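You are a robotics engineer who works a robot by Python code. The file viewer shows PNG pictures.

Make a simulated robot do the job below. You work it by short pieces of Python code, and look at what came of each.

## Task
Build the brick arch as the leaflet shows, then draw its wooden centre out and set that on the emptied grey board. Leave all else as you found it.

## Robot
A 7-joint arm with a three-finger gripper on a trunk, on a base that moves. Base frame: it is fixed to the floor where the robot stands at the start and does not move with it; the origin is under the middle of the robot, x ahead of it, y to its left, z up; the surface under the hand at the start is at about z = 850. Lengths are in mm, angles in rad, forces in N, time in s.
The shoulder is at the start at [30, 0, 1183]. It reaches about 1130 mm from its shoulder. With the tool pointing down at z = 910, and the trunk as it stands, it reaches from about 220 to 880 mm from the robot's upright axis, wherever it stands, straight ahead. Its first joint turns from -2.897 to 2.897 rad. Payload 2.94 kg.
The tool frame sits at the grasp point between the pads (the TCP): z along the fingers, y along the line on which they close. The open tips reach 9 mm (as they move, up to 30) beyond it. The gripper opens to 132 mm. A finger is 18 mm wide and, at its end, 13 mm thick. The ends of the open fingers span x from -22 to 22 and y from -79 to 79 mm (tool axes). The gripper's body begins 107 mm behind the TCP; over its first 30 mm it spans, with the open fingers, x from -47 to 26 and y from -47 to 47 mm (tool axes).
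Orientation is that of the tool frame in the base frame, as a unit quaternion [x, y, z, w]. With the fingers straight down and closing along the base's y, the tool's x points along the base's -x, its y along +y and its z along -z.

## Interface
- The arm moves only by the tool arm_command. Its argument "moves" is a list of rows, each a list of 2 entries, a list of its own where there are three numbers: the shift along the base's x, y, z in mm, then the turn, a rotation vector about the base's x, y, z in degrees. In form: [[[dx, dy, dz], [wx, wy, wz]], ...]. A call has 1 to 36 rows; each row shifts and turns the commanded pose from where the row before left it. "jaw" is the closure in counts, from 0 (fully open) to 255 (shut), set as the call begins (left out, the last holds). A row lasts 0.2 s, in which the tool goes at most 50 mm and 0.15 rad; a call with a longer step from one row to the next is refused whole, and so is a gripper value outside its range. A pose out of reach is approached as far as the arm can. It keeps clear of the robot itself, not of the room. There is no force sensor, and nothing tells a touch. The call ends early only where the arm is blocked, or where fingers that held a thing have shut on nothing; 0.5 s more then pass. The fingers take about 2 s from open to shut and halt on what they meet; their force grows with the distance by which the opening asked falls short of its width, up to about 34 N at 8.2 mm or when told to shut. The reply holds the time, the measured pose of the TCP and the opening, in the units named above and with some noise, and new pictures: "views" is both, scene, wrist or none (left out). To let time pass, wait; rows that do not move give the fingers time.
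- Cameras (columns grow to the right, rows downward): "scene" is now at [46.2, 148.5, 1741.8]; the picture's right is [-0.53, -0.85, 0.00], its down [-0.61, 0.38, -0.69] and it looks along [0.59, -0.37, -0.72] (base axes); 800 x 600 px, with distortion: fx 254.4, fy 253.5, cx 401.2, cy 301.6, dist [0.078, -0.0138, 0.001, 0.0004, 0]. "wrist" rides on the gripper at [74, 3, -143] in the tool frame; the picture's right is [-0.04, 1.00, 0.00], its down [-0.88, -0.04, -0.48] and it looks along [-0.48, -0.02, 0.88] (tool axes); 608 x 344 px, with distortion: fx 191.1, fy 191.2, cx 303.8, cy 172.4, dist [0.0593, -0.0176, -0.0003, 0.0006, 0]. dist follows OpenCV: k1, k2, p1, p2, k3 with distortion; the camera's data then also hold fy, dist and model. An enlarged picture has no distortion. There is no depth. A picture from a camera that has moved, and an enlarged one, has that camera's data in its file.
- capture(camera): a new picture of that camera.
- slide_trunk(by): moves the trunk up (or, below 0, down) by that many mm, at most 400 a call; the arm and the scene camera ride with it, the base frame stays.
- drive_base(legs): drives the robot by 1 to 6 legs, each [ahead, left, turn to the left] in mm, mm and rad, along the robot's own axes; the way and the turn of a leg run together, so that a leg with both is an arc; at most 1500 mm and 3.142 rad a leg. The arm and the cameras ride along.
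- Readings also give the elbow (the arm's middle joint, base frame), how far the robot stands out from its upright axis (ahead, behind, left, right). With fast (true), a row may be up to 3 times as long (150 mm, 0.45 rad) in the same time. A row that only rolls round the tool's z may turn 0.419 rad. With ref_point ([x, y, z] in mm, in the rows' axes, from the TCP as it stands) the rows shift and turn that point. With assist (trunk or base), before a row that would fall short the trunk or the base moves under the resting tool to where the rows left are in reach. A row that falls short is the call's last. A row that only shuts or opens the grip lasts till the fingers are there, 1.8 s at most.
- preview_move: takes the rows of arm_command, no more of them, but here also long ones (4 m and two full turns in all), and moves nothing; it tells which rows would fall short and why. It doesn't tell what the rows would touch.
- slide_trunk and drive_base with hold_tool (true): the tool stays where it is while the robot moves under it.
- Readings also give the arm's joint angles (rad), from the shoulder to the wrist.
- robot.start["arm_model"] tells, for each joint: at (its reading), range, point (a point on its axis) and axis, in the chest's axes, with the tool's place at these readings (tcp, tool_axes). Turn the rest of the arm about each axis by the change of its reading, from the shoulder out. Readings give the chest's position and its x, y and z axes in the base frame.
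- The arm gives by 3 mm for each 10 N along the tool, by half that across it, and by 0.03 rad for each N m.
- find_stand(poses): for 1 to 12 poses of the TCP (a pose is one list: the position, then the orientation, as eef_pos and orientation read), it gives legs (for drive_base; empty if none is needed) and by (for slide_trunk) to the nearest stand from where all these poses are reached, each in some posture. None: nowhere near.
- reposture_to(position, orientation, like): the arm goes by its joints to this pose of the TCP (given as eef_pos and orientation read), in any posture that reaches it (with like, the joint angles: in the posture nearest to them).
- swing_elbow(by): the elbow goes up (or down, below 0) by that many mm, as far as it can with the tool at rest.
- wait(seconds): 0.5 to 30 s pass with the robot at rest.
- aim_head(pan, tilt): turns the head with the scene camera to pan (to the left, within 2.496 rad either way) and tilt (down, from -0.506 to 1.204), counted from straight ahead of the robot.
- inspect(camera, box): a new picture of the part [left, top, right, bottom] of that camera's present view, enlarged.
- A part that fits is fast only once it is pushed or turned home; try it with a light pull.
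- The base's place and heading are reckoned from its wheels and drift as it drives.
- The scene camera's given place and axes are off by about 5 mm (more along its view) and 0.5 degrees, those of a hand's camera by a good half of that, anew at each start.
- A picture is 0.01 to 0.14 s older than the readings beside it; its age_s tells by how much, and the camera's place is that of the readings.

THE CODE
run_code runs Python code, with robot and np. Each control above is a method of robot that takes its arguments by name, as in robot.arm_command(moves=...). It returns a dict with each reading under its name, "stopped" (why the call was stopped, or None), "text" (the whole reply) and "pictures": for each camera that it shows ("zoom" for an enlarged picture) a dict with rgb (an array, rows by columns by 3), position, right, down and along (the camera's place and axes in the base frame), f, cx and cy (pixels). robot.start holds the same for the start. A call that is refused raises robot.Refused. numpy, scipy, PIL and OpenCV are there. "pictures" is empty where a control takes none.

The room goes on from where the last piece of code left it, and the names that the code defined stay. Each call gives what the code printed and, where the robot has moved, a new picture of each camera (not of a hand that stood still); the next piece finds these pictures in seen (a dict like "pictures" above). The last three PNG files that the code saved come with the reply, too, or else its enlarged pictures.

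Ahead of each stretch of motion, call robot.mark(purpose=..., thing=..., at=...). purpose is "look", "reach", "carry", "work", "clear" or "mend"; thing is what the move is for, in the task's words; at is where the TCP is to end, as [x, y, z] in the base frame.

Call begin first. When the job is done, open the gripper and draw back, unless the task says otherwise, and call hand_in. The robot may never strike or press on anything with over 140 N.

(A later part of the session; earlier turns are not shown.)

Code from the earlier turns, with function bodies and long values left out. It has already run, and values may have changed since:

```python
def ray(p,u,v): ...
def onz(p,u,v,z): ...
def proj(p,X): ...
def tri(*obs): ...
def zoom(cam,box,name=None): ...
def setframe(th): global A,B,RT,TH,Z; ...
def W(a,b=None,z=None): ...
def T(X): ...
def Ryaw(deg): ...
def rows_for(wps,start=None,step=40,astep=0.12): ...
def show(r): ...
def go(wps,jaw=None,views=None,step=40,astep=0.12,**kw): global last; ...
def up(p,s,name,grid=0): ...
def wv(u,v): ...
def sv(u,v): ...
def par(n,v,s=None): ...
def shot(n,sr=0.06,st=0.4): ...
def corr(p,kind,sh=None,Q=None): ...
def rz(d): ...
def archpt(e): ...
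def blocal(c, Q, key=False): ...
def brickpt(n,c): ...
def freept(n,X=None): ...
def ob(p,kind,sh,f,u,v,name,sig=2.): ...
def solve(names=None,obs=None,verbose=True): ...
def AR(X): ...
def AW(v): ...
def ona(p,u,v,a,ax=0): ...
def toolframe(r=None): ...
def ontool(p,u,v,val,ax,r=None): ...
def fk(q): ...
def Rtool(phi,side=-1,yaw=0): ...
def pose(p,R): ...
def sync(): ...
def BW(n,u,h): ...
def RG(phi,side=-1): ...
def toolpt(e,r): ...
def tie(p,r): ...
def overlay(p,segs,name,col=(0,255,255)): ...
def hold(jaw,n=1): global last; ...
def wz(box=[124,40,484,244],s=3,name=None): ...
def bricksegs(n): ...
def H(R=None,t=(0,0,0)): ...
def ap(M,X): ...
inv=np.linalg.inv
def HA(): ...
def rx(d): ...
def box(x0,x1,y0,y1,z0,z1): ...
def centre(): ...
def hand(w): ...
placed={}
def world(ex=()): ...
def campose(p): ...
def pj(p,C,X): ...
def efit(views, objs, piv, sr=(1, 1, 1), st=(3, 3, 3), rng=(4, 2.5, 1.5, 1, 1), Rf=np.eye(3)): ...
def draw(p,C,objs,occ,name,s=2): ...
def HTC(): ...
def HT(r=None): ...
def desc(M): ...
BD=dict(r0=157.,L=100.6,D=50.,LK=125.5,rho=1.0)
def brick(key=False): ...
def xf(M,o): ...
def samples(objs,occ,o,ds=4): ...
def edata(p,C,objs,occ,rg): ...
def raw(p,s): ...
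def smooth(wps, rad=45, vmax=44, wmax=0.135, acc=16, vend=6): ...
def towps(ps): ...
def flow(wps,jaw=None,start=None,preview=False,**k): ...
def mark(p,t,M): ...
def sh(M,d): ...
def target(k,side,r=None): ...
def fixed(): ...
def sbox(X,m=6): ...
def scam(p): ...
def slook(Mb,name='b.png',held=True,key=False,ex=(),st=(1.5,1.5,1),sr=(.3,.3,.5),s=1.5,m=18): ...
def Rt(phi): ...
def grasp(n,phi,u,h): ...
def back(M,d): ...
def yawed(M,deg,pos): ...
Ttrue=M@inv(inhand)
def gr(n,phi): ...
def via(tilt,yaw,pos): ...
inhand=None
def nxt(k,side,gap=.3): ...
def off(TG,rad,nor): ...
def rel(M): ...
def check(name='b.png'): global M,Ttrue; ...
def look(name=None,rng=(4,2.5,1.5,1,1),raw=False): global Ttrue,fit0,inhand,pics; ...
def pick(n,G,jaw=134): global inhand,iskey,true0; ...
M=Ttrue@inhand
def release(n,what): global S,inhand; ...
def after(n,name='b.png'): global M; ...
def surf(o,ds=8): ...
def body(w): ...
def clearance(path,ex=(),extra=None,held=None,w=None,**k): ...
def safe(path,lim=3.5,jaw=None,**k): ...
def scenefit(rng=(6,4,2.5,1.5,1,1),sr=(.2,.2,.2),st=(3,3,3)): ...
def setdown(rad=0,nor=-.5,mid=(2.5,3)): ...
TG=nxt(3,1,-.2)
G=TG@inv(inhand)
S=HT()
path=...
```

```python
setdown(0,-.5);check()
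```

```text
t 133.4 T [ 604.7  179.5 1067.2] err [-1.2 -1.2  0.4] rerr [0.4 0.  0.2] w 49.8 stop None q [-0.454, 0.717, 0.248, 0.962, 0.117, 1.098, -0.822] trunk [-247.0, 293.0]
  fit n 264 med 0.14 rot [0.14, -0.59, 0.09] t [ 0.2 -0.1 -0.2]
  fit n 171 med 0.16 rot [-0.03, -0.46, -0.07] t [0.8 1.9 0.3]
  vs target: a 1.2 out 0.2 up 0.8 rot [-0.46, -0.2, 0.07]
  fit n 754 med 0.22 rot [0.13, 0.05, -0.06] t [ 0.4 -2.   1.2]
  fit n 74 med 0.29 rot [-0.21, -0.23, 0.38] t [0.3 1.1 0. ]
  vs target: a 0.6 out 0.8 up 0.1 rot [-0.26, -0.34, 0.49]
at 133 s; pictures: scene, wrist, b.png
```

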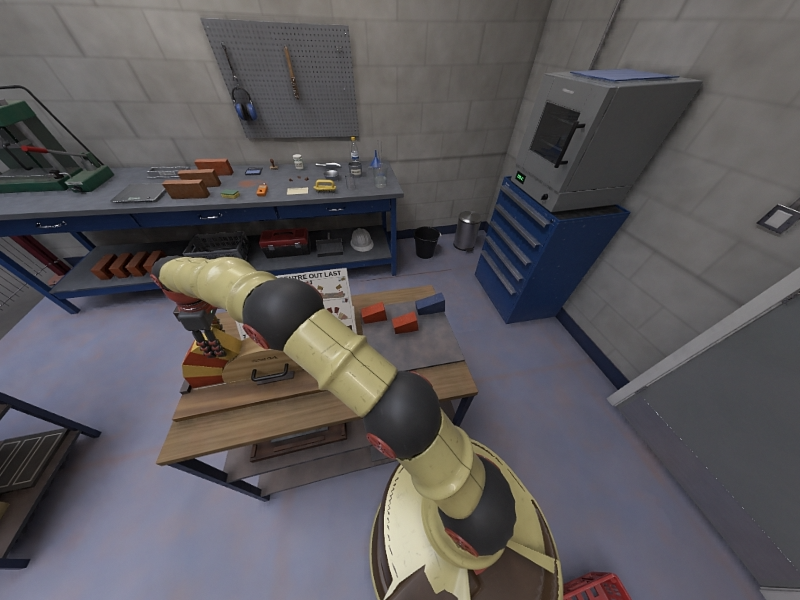

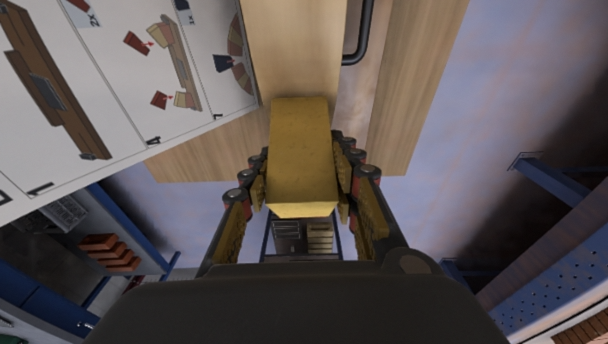

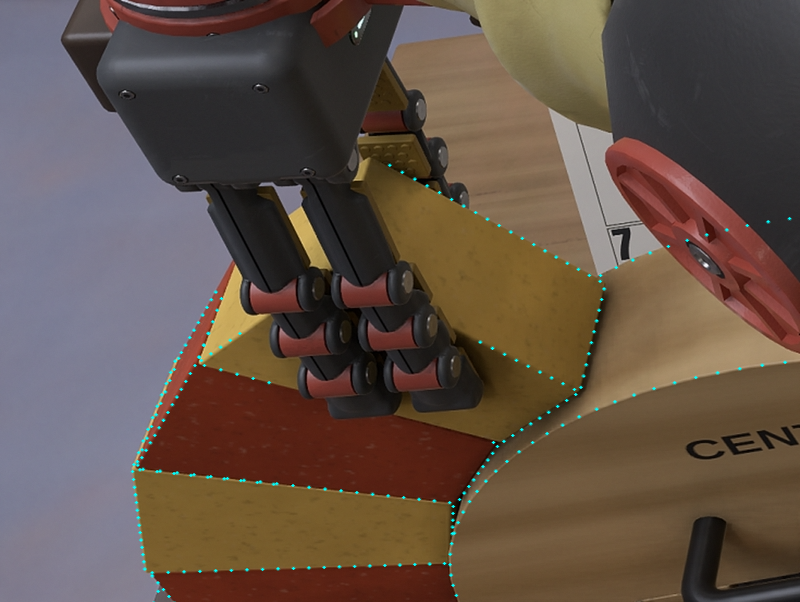

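```python
release('L3','yellow brick')
G=gr('B21',50);mark('reach','red brick',G)
path=[sh(S,[0,-5,100]),via(-3,150,[-40,40,305]),via(8,90,[-50,-130,300]),via(28,30,[30,-340,250]),sh(G,[0,0,135]),sh(G,[0,0,68])]
flow(path,preview=True)
safe(path,rad=[35,60,100,100,40])
look();print(desc(Ttrue),desc(G));clearance([G],S0=Ttrue)
after('L3')
```

```text
t 134.1 T [ 605.5  179.4 1066.8] err [-0.4 -1.4 -0. ] rerr [-0.1 -0.2  0.3] w 63.1 stop None q [-0.456, 0.721, 0.248, 0.958, 0.108, 1.098, -0.815] trunk [-247.0, 293.0]
30 every row is in reach
clear  f2/L3:5,5,11,25,35,39,49 f1/R3:55,50,41,29,30,35 f2/R3:32,24,19,24,31,40 f2/R2:48,56 f2/R3:67 f2/R2:85 f2/leaf:96 f2/B30:86,78,67 f2/B21:42,22,11
t 141.4 T [ 689.1 -440.7  971.9] err [-2.   2.   0.4] rerr [-0.1  0.2 -0.3] w 63.1 stop None q [0.71, 0.635, 0.464, 1.311, 0.85, 1.265, 0.712] trunk [-247.0, 293.0]
  fit n 939 med 0.2 rot [0.24, 0.12, -0.01] t [0.3 0.8 0.2]
t [ 116.2 -511.   100.7] r [-98.06, -97.5, -45.31] t [ 118.5 -512.3   32.5] r [-97.52, -97.52, -45.48]
clear  f2/B21:4,5,6 f1/B21:6
  fit n 1254 med 0.23 rot [-0.19, 0.1, -0.18] t [ 0.7 -1.3  1. ]
  fit n 134 med 0.11 rot [0.27, -0.01, 0.42] t [ 0.1 -0.5 -1. ]
  vs target: a 0.4 out -0.1 up -0.4 rot [-0.27, -0.31, 0.28]
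at 141 s; pictures: scene, wrist, b.png
```

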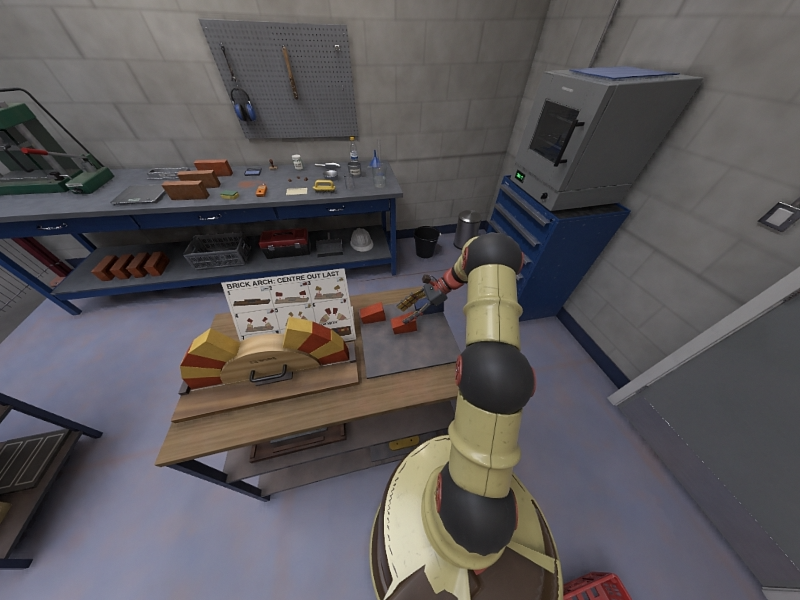

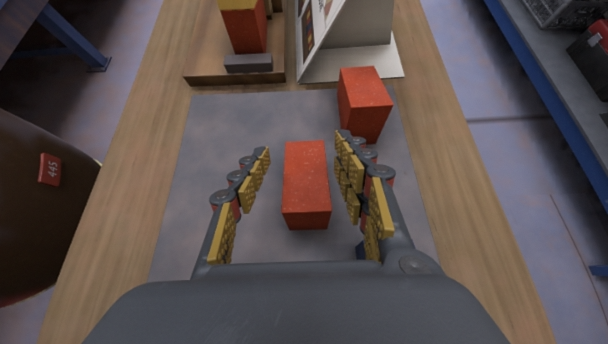

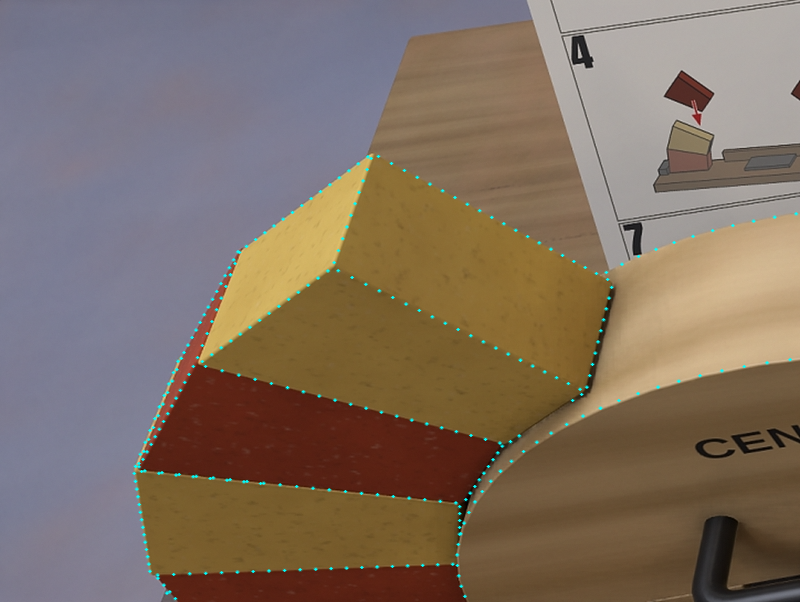

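```python
pick('B21',G)
TG=nxt(4,-1,-.3);G=TG@inv(inhand);S=HT();print(desc(TG),desc(target(4,-1,159.2)))
path=[sh(S,[-8,0,80]),via(28,0,[40,-365,265]),via(3,0,[28,-170,325]),off(TG,78,42),off(TG,14,12)]
flow(path,preview=True)
mark('carry','red brick',G)
safe(path,rad=[35,100,50,35])
check()
```

```text
t 143.3 T [ 692.1 -442.7  903.8] err [ 0.7 -0.7  0.2] rerr [-0.2  0.1  0.4] w 63.1 stop None q [0.71, 0.752, 0.485, 1.246, 0.864, 1.223, 0.653] trunk [-247.0, 293.0]
t 144.7 T [ 692.7 -442.9  903.2] err [ 1.3 -1.  -0.4] rerr [-0.1  0.3  0.4] w 49.7 stop None q [0.71, 0.757, 0.482, 1.241, 0.86, 1.23, 0.656] trunk [-247.0, 293.0]
  fit n 241 med 0.18 rot [-0.53, 0.19, 0.21] t [ 0.7 -0.6  0.9]
  fit n 466 med 0.21 rot [0.18, 0.01, 0.1] t [0.3 0.6 0.2]
brick now t [ 119.3 -451.2  -12. ] r [0.12, 0.24, -0.21] was t [ 118.5 -451.7  -11.7] r [0.0, 0.0, 0.0]
inhand 49.9344400338125 [ 6.  -0.  75.1]
t [ 28.5 -66.7 144.8] r [-65.45, 0.0, 0.0] t [ 28.5 -66.1 144.8] r [-65.45, 0.0, 0.0]
18 every row is in reach
clear  brick/table:13 side/B32:33 brick/B32:41 f2/B30:50,65,86 brick/leaf:88 brick/R3:90,75 brick/R1:60 brick/R2:54,36 brick/R3:29,7,23 f2/R3:27 brick/R3:18,12
t 149.6 T [ 604.4   21.7 1108.1] err [ 0.4 -1.1  0.7] rerr [ 0.3 -0.3  0. ] w 49.7 stop None q [-0.408, 0.625, 0.202, 1.117, -0.197, 1.375, 2.384] trunk [-247.0, 293.0]
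  fit n 238 med 0.18 rot [-0.23, -0.03, -0.08] t [0.1 0.  0.1]
  fit n 166 med 0.15 rot [-0.05, -0.32, -0.09] t [ 0.4 -0.5  2.7]
  vs target: a 0.3 out 12.1 up 10.9 rot [0.33, -0.33, -0.09]
  fit n 906 med 0.24 rot [-0.12, 0.16, -0.18] t [ 0.7 -1.2  1.1]
  fit n 39 med 0.26 rot [0.03, -0.08, 0.02] t [0.5 0.7 0.3]
  vs target: a 0.8 out 12.1 up 11.8 rot [0.36, -0.38, -0.15]
at 150 s; pictures: scene, wrist, b.png
```

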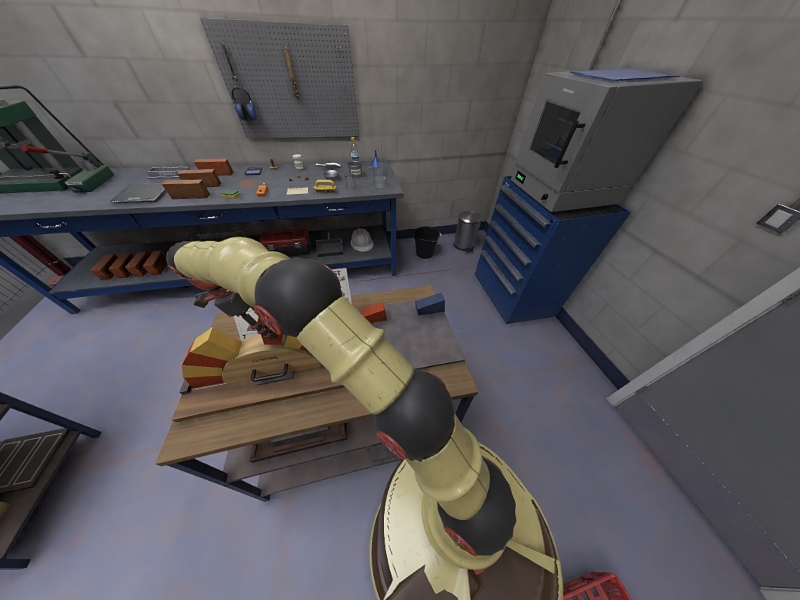

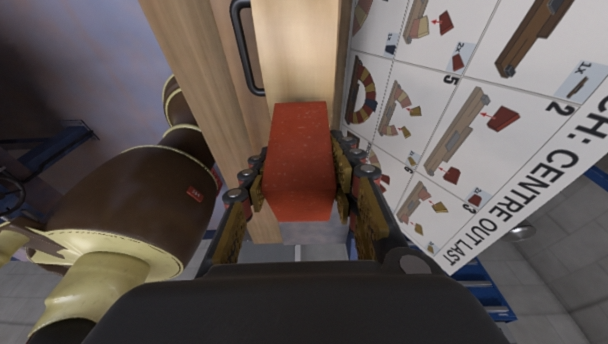

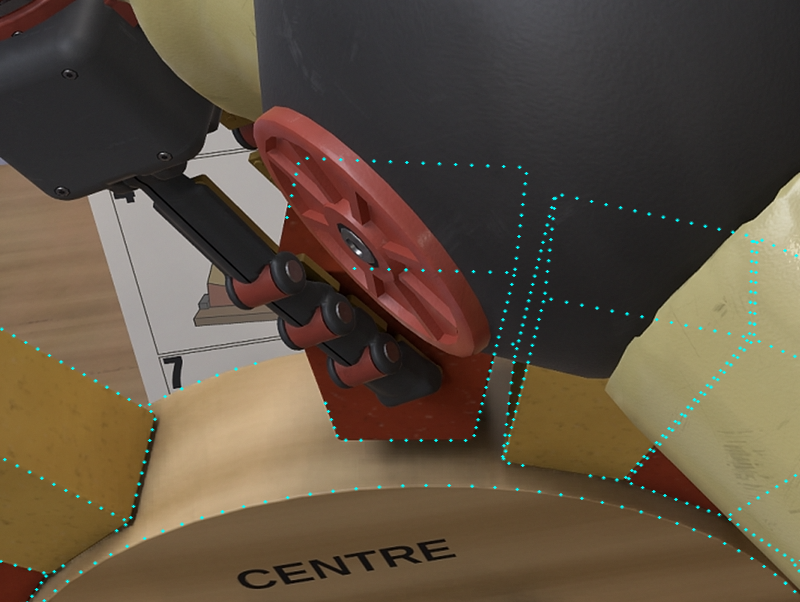

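```python
setdown(0,-.7,mid=(3,2.5));check()
```

```text
t 150.7 T [ 603.2   16.7 1091.6] err [-1.1  0.8 -0.4] rerr [-0.2  0.   0.3] w 49.7 stop None q [-0.405, 0.627, 0.218, 1.131, -0.204, 1.351, 2.388] trunk [-247.0, 293.0]
  fit n 234 med 0.17 rot [-0.26, -0.02, -0.1] t [0.1 0.  0.2]
  fit n 161 med 0.12 rot [-0.05, -0.28, -0.11] t [-0.7 -0.4  2.2]
  vs target: a -0.0 out 0.0 up -1.0 rot [-0.21, -0.34, 0.11]
  fit n 853 med 0.22 rot [-0.04, 0.06, -0.12] t [ 0.4 -1.7  1.5]
  fit n 35 med 0.19 rot [0.12, -0.01, -0.04] t [0.7 1.3 0.5]
  vs target: a 0.7 out -0.1 up 0.6 rot [-0.09, -0.31, 0.09]
at 151 s; pictures: scene, wrist, b.png
```

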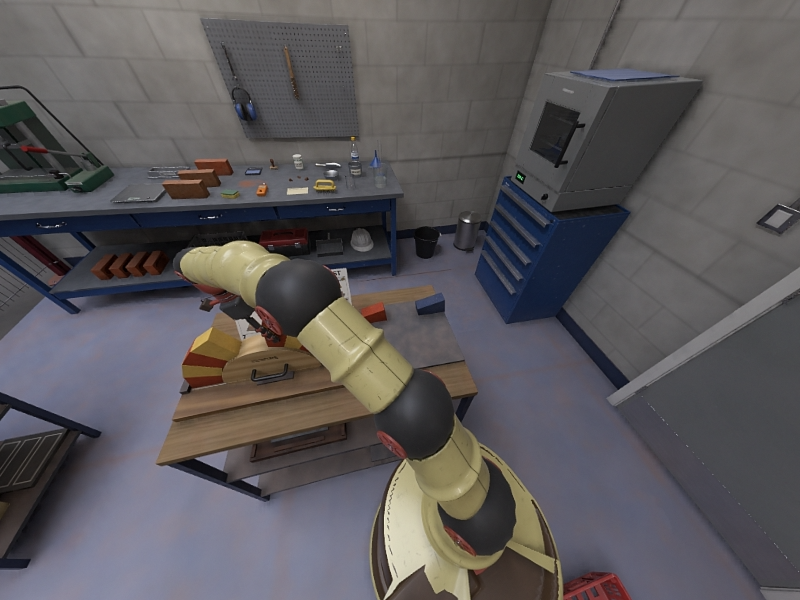

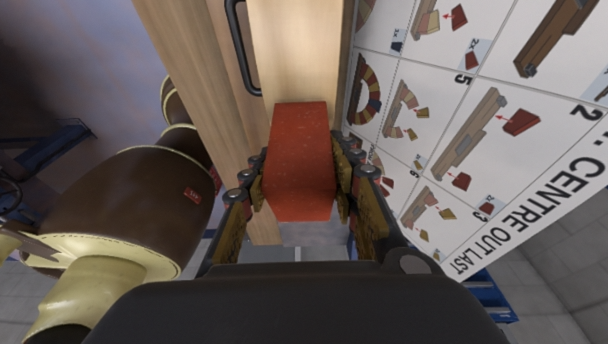

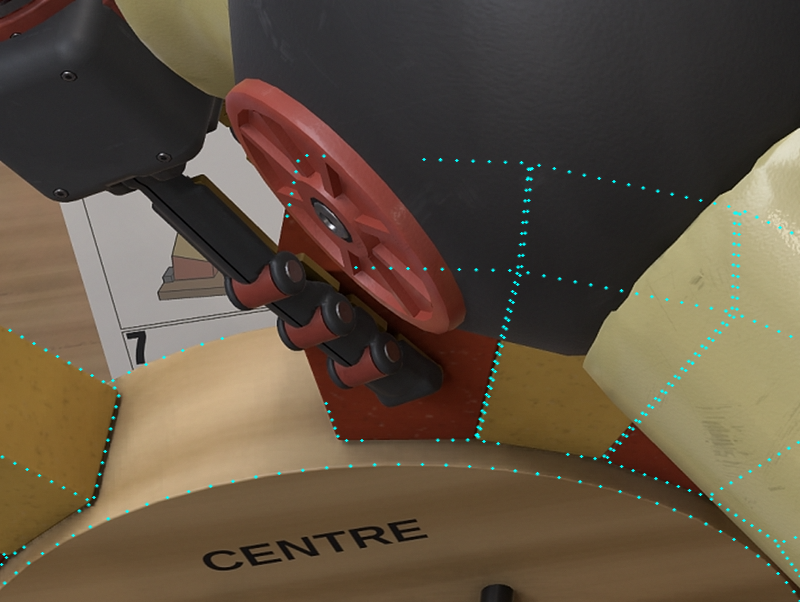

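```python
def safe(path,lim=3.5,jaw=None,**k):
    k2=dict(k);k2.update(vmax=20,wmax=.062)
    assert clearance(path,**k2)>lim,'too close'
    return flow(path,jaw=jaw,**k)
release('R4','red brick')
G=gr('B30',48);mark('reach','red brick',G)
path=[sh(S,[0,0,112]),via(10,0,[60,-320,305]),sh(G,[-25,-12,160]),sh(G,[0,0,68])]
flow(path+[G],preview=True)
safe(path,rad=[35,80,40])
look();print(desc(Ttrue),desc(G));clearance([G],S0=Ttrue,ex=['B30','table'])
after('R4')
```

```text
t 151.7 T [ 603.4   15.6 1092.4] err [-0.9 -0.3  0.4] rerr [-0.1  0.1  0.3] w 62.9 stop None q [-0.405, 0.63, 0.218, 1.129, -0.202, 1.351, 2.388] trunk [-247.0, 293.0]
19 every row is in reach
clear  f2/R4:5,5,5,5,20,30,36,38,42,45,49 f2/R3:54,61,70,76,83,89 f2/R2:94 f2/leaf:88,82,72,66,57,48,42,40,45,47,48 f2/B30:47,32,19,10
t 156.3 T [ 774.4 -318.9  970.8] err [ 0.5  2.  -0.9] rerr [-0.3  0.3 -0.2] w 62.9 stop None q [0.497, 0.761, 0.368, 1.18, 0.911, 1.189, 0.908] trunk [-247.0, 293.0]
  fit n 828 med 0.26 rot [-0.08, 0.23, 0.03] t [-0.6  1.2  0.1]
t [ 201.6 -389.1   99.7] r [-99.31, -98.78, -43.89] t [ 200.5 -390.    32.8] r [-98.86, -98.86, -44.01]
clear  f2/leaf:42,44,44 side/B32:38
  fit n 1442 med 0.24 rot [-0.19, 0.07, -0.19] t [ 0.7 -1.4  1.3]
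  fit n 118 med 0.12 rot [0.11, -0.01, 0.09] t [-0.9 -0.8  0.1]
  vs target: a -0.2 out 0.2 up -0.0 rot [0.11, -0.08, 0.02]
at 156 s; pictures: scene, wrist, b.png
```

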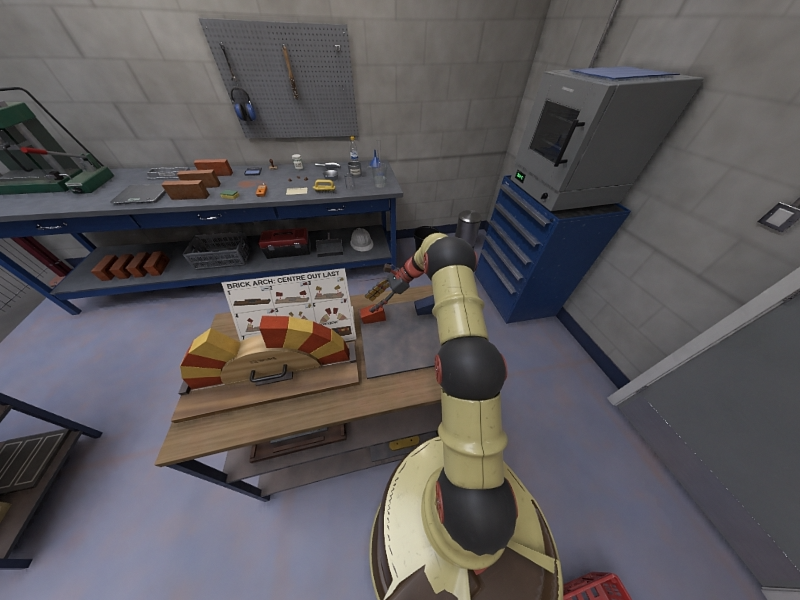

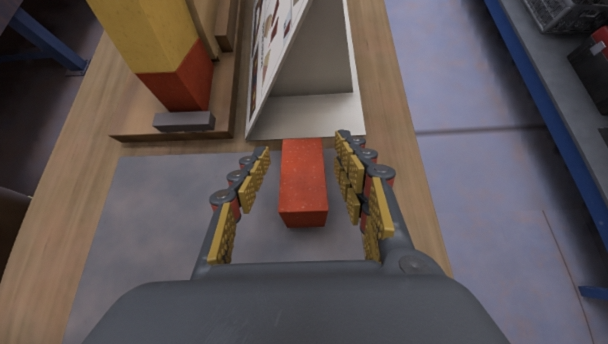

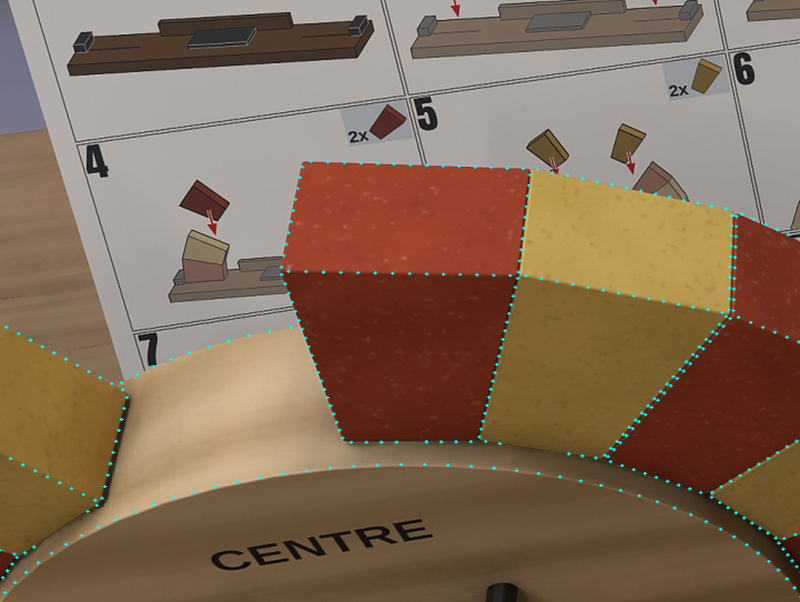

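```python
pick('B30',G)
TG=nxt(4,1,-.2);G=TG@inv(inhand);S=HT();print(desc(TG),desc(target(4,1,159.2)))
path=[sh(S,[-10,-6,80]),via(34,15,[0,-400,190]),via(18,60,[-120,-240,250]),via(5,115,[-125,-70,280]),via(-12,168,[-65,45,300]),off(TG,62,28),off(TG,14,12)]
flow(path,preview=True)
mark('carry','red brick',G)
safe(path,lim=2.5,rad=[35,100,100,100,50,30])
check()
```

```text
t 157.8 T [ 772.4 -319.4  904.3] err [-0.9  0.4  0.4] rerr [ 0.4  0.  -0.2] w 62.9 stop None q [0.501, 0.855, 0.398, 1.136, 0.944, 1.148, 0.831] trunk [-247.0, 293.0]
t 159.0 T [ 774.1 -321.   902.5] err [ 0.8 -1.3 -1.4] rerr [ 0.4 -0.1 -0.4] w 49.5 stop None q [0.503, 0.853, 0.4, 1.138, 0.946, 1.145, 0.827] trunk [-247.0, 293.0]
  fit n 264 med 0.12 rot [0.08, 0.11, -0.12] t [ 0.4 -0.3 -0. ]
  fit n 259 med 0.28 rot [-0.1, -0.03, -0.12] t [0.2 0.5 0.7]
brick now t [ 200.4 -329.7  -12.8] r [0.49, 0.11, -0.13] was t [ 200.5 -329.7  -11.7] r [0.0, 0.0, 0.0]
inhand 48.378881023765416 [ 8.7 -0.  73.7]
t [ 28.5  65.5 145.2] r [-0.0, -97.32, 151.43] t [ 28.5  66.1 144.8] r [-0.0, -97.32, 151.43]
32 every row is in reach
clear  brick/table:14 brick/leaf:29,31,32,32,30,35,41,47,55,68 brick/R2:79,76,75 brick/R1:71,63,57,60 brick/R2:56 f2/R1:61,58,54,53,50 f2/R2:55,57 brick/R1:59 brick/R3:60 brick/R2:58,58 brick/R3:57,54,52 brick/R4:50,51,52,54,57,59,61,59,55,52,49,46,42,45,47 f1/R4:45,42,46,46,41,43,37,42,44 brick/R4:38,31 brick/L3:33,30,27 f2/L3:21 brick/L3:16,12
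t 165.9 T [ 605.3  120.  1106.7] err [ 0.6  2.8 -0.2] rerr [ 0.3 -0.4  0. ] w 49.5 stop None q [-0.354, 0.487, 0.328, 1.19, 0.283, 0.946, -1.014] trunk [-247.0, 293.0]
  fit n 263 med 0.22 rot [0.05, -0.69, -0.01] t [ 0.6  0.2 -0.9]
  fit n 164 med 0.11 rot [-0.08, -0.44, -0.2] t [2.3 3.1 0.7]
  vs target: a 1.9 out 14.0 up 11.9 rot [-1.04, -0.17, 0.13]
  fit n 1137 med 0.22 rot [-0.22, 0.18, -0.2] t [ 0.9 -1.3  0.8]
  fit n 85 med 0.17 rot [-0.23, -0.29, 0.32] t [-0.5  1.5  0.2]
  vs target: a 2.2 out 14.6 up 10.9 rot [-0.81, -0.35, 0.53]
at 166 s; pictures: scene, wrist, b.png
```

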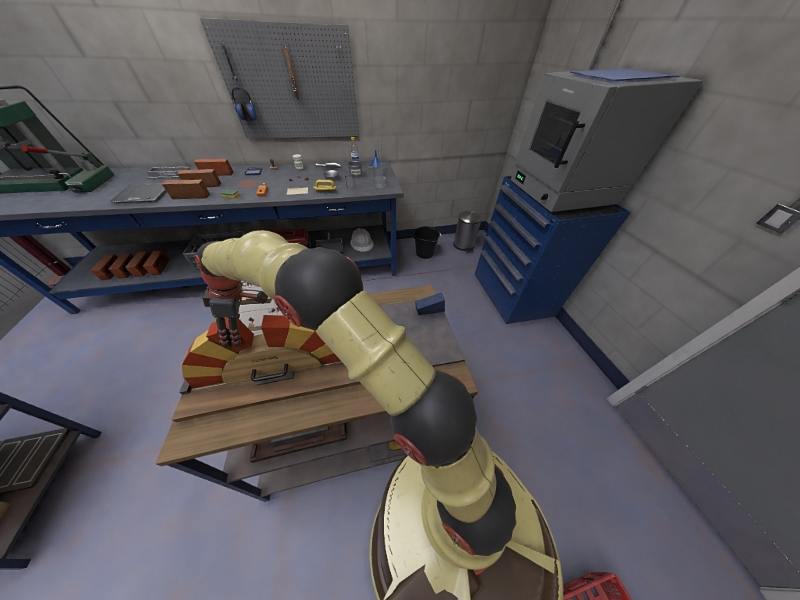

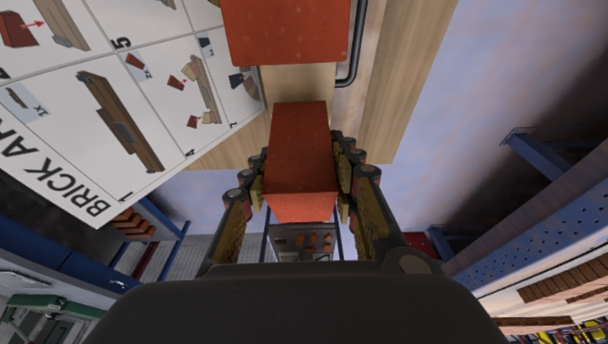

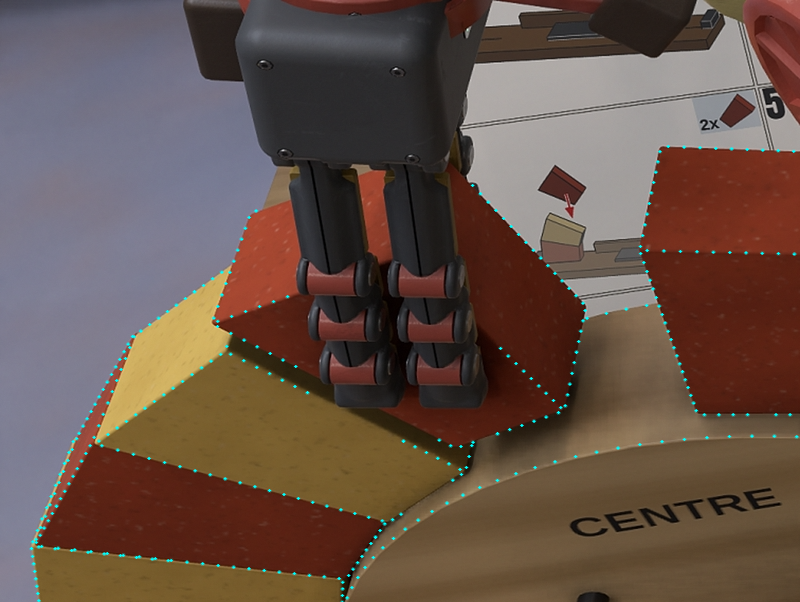

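```python
setdown(0,-.6,mid=(3,2.5));check()
```

```text
t 167.1 T [ 605.4  124.6 1092.7] err [-1.9 -1.2  3.8] rerr [ 0.1 -0.2  0.4] w 49.5 stop None q [-0.365, 0.513, 0.332, 1.175, 0.264, 0.935, -1.0] trunk [-247.0, 293.0]
  fit n 261 med 0.18 rot [0.01, -1.0, -0.09] t [ 0.8  0.4 -1.1]
  fit n 142 med 0.2 rot [-0.02, -0.32, -0.09] t [0.7 0.4 1.2]
  vs target: a 0.1 out 3.4 up 0.2 rot [-0.39, -0.23, 0.4]
  fit n 1102 med 0.22 rot [-0.24, 0.12, -0.21] t [ 0.6 -1.5  1.3]
  fit n 82 med 0.2 rot [-0.21, -0.22, 0.41] t [-0.1 -1.9 -0.5]
  vs target: a 0.0 out 2.1 up 1.9 rot [-0.18, -0.51, 0.76]
at 167 s; pictures: scene, wrist, b.png
```

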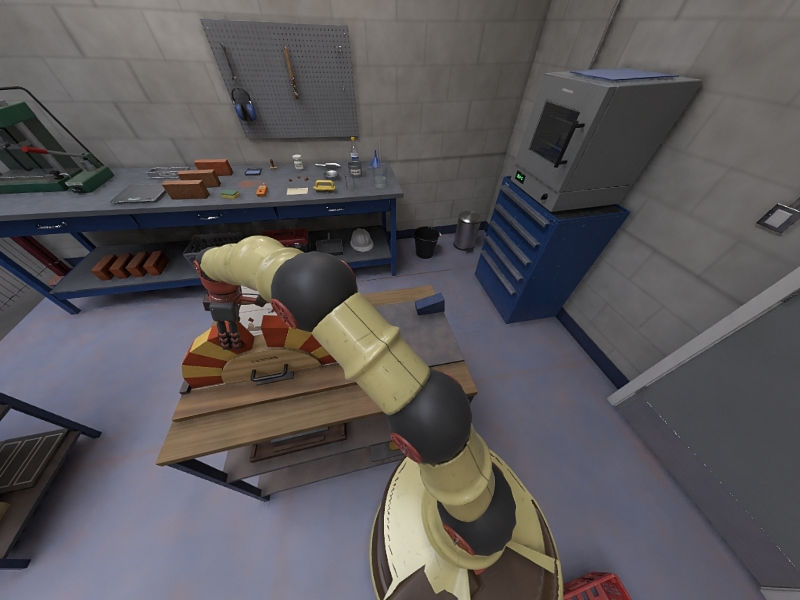

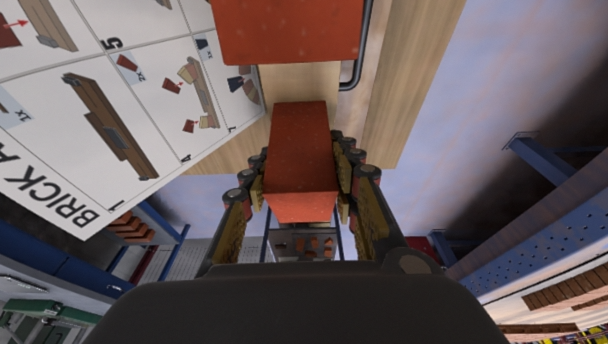

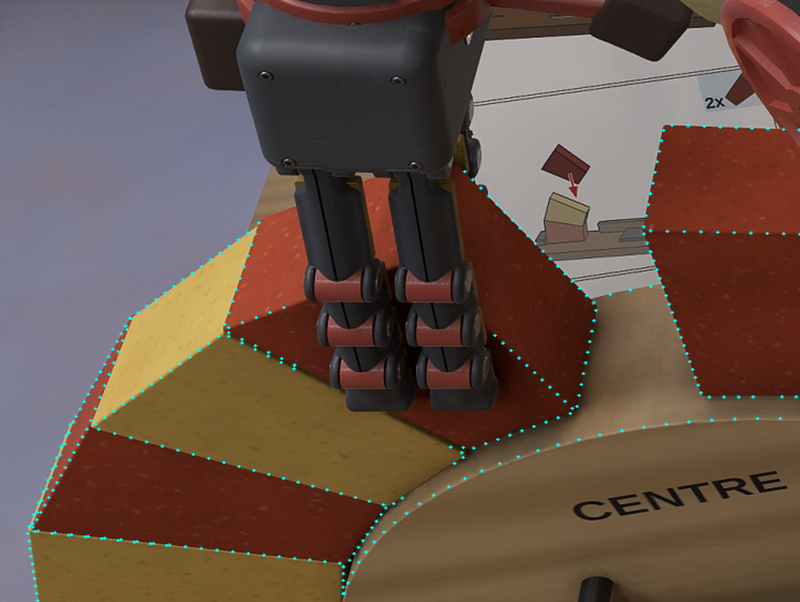

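```python
z=up(zoom('scene',sbox([[3,20,150],[3,115,240],[3,70,140]],3)),1.5,'a.png')
r=robot.wait(seconds=0.5);last=r;show(r)
check(None)
```

```text
t 167.6 T [ 605.7  123.5 1090.8] err [-1.6 -2.2  1.9] rerr [ 0.1 -0.2  0.4] w 49.5 stop None q [-0.363, 0.515, 0.332, 1.175, 0.264, 0.935, -1.0] trunk [-247.0, 293.0]
  fit n 264 med 0.18 rot [0.03, -1.26, -0.06] t [ 0.9  0.4 -1.1]
  fit n 190 med 0.13 rot [0.04, -0.48, -0.13] t [0.8 2.8 1.7]
  vs target: a 0.1 out -0.2 up 2.3 rot [-0.6, -0.31, 0.26]
  fit n 1148 med 0.22 rot [-0.24, 0.11, -0.2] t [ 0.6 -1.4  1.3]
  fit n 79 med 0.25 rot [-0.25, -0.28, 0.29] t [-0.1  1.6  0.7]
  vs target: a -0.0 out 0.9 up 1.3 rot [-0.35, -0.46, 0.64]
at 168 s; pictures: scene, wrist, a.png
```

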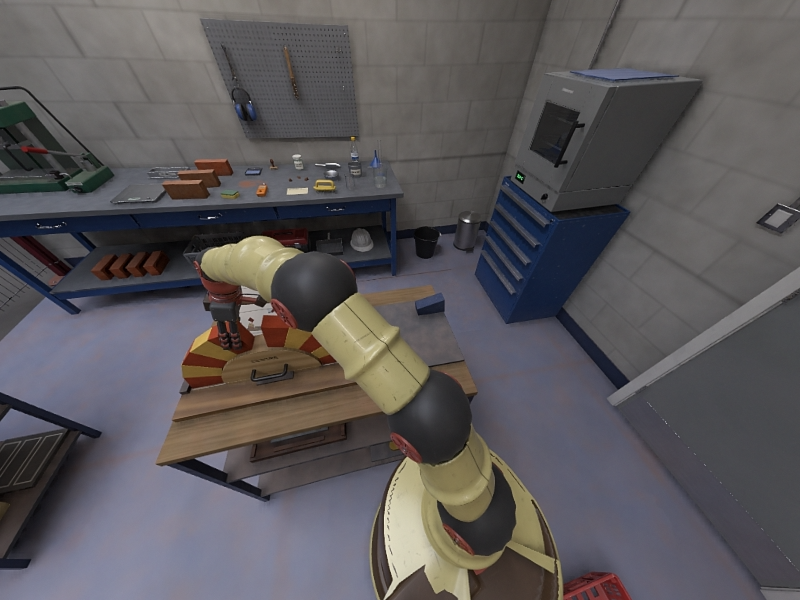

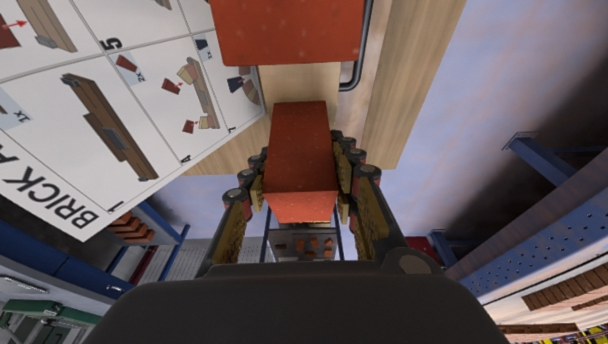

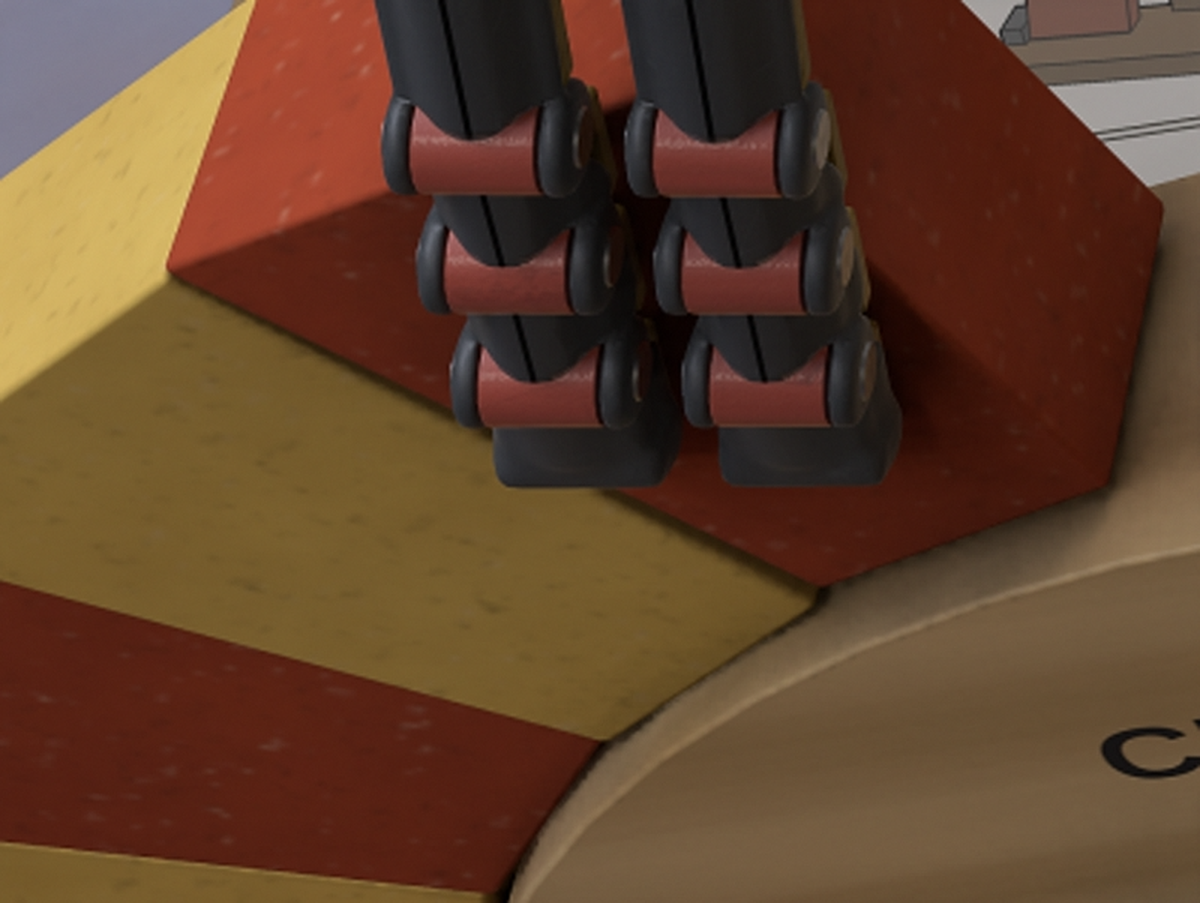

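```python
d=TG[:3,:3]@[0,.8,-1.9]
flow([sh(HT(),d)],vmax=1,acc=2,vend=1)
check()
```

```text
t 168.4 T [ 605.8  123.8 1090.8] err [ 0.1 -1.1  1.5] rerr [-0.1  0.1  0. ] w 49.5 stop None q [-0.365, 0.518, 0.33, 1.169, 0.262, 0.939, -0.998] trunk [-247.0, 293.0]
  fit n 263 med 0.19 rot [0.04, -1.29, -0.05] t [ 0.9  0.3 -0.9]
  fit n 189 med 0.14 rot [0.01, -0.44, -0.13] t [0.9 3.  1.7]
  vs target: a 0.1 out -0.3 up 2.1 rot [-0.56, -0.3, 0.25]
  fit n 1154 med 0.21 rot [-0.24, 0.09, -0.21] t [ 0.3 -1.7  1.7]
  fit n 80 med 0.19 rot [-0.21, -0.26, 0.26] t [-0.1  1.7  0.7]
  vs target: a -0.1 out 0.9 up 1.0 rot [-0.35, -0.44, 0.59]
at 168 s; pictures: scene, wrist, b.png
```

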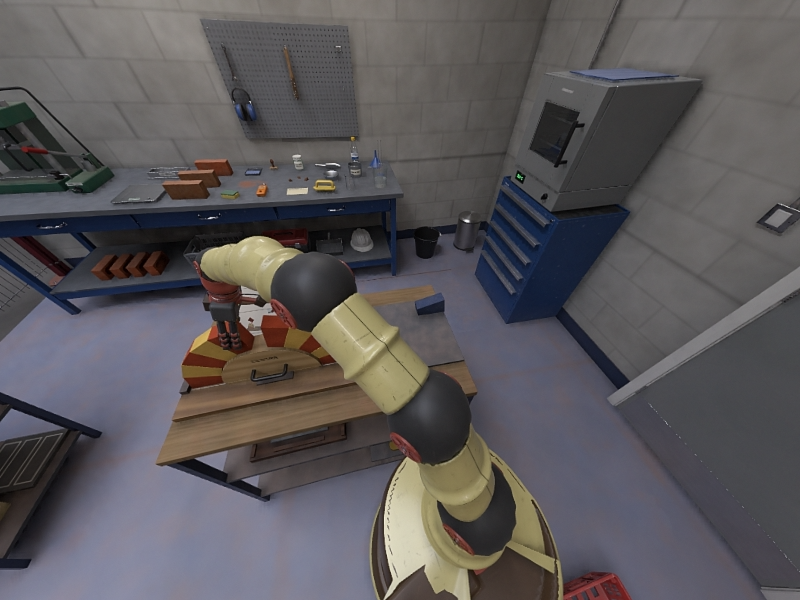

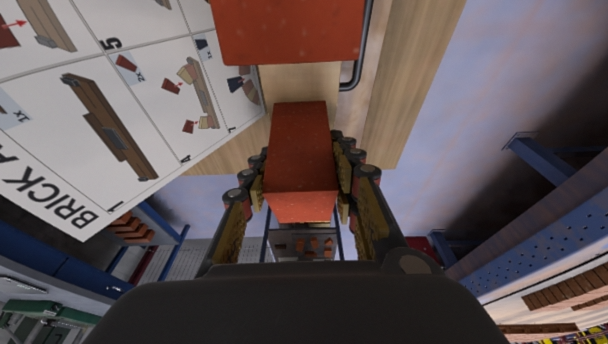

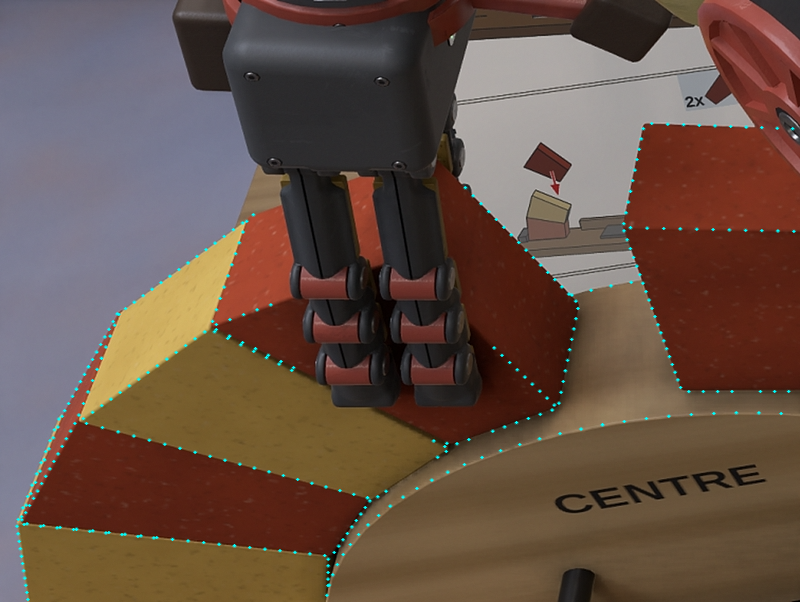

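```python
release('L4','red brick')
G=grasp('B32',68,82,41);mark('reach','blue keystone',G)
path=[sh(S,[0,-12,108]),via(-8,150,[-35,-30,330]),via(12,85,[-30,-210,315]),via(42,25,[90,-460,230]),sh(G,[0,0,135]),sh(G,[0,0,76])]
flow(path+[G],preview=True)
safe(path,rad=[35,60,100,100,40])
look();print(desc(Ttrue),desc(G));clearance([G],S0=Ttrue,ex=['B32'])
after('L4')
```

```text
t 170.4 T [ 605.8  124.5 1089.3] err [ 0.1 -0.4  0. ] rerr [-0.5  0.2 -0. ] w 63.3 stop None q [-0.365, 0.522, 0.328, 1.168, 0.255, 0.946, -0.993] trunk [-247.0, 293.0]
34 every row is in reach
clear  f2/L4:5,5,5,5,14,23,28,31 f1/L4:33 f1/R4:32,35,36,38,41,42 f1/R3:41 f1/R4:42 f2/R4:42,40,40,41,41,41 f2/R3:41 f2/R4:41 f2/R3:40 f2/R4:39,37,38,38,39,46 f2/R3:44,49,52,57,61 f2/R2:64,70,74,79,86,90 f2/R3:97 f2/leaf:89,96,100,104,105,108,114,115,118,120 side/B32:116,106,95,85,80,72 f2/B32:75,64,47,30,17
t 178.2 T [ 773.8 -586.1  976. ] err [ 1.7  0.6 -0.3] rerr [-0.4  0.3  0.2] w 63.3 stop None q [0.888, 1.236, 0.157, 0.707, 0.948, 1.791, 0.86] trunk [-247.0, 293.0]
  fit n 1091 med 0.23 rot [0.18, -0.2, 0.1] t [0.8 0.8 1.9]
t [ 201.4 -656.   103.1] r [-85.63, -85.23, -56.63] t [ 200.5 -655.7   29.3] r [-85.15, -85.15, -57.43]
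clear  f2/table:54,36,20,8
  fit n 1445 med 0.23 rot [-0.23, 0.1, -0.19] t [ 0.6 -1.5  1.3]
  fit n 137 med 0.09 rot [0.26, -0.03, 0.22] t [ 0.1 -0.5 -0.3]
  vs target: a -0.2 out 0.6 up 1.2 rot [-0.26, -0.19, 0.12]
at 178 s; pictures: scene, wrist, b.png
```

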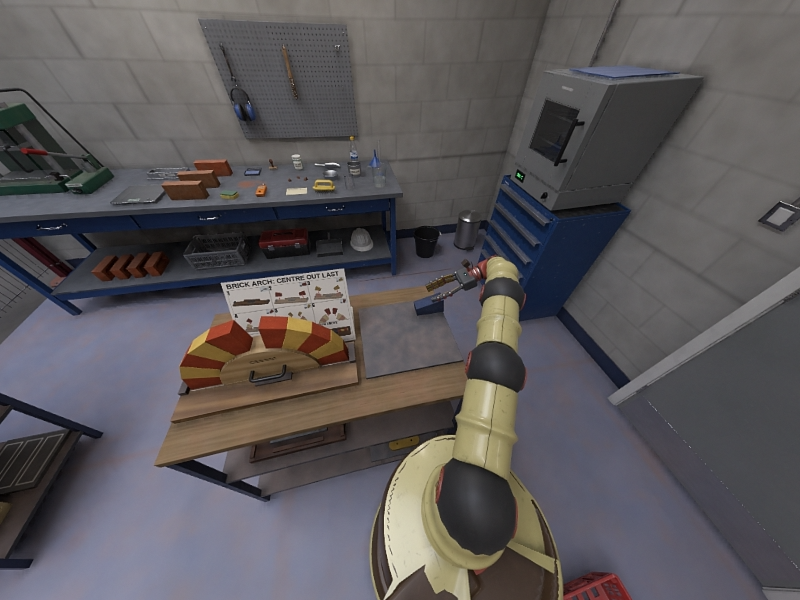

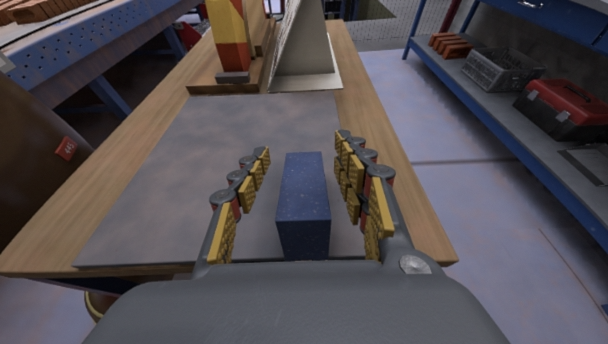

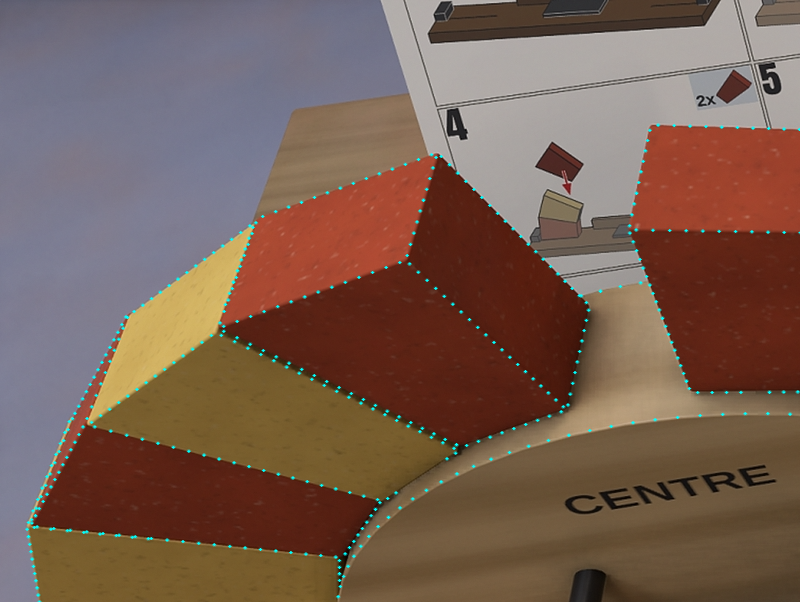

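```python
z=up(zoom('scene',sbox([[3,-130,120],[3,200,120],[53,0,270]],3)),2,'a.png')
for n in('R4','L4'):
    print(n,{c:ap(placed[n],blocal(c,BD)) for c in('ftn','ftw','btw')})
print({c:ap(target(5,-1,159.4),blocal(c,BD)) for c in('fbn','ftn','fbw','ftw')})
```

```text
R4 {'ftn': array([  3.1, -23.4, 157.8]), 'ftw': array([  3.1, -37.9, 257.5]), 'btw': array([ 53.3, -37.8, 257.5])}
L4 {'ftn': array([ 53.9,  21.2, 158.8]), 'ftw': array([ 53.8,  35.1, 258.7]), 'btw': array([  3.6,  34.9, 258.7])}
{'fbn': array([  3.4, -22.7, 157.8]), 'ftn': array([  3.4,  22.6, 157.8]), 'fbw': array([  3.4, -37. , 257.6]), 'ftw': array([  3.4,  37. , 257.6])}
at 178 s; pictures: a.png
```

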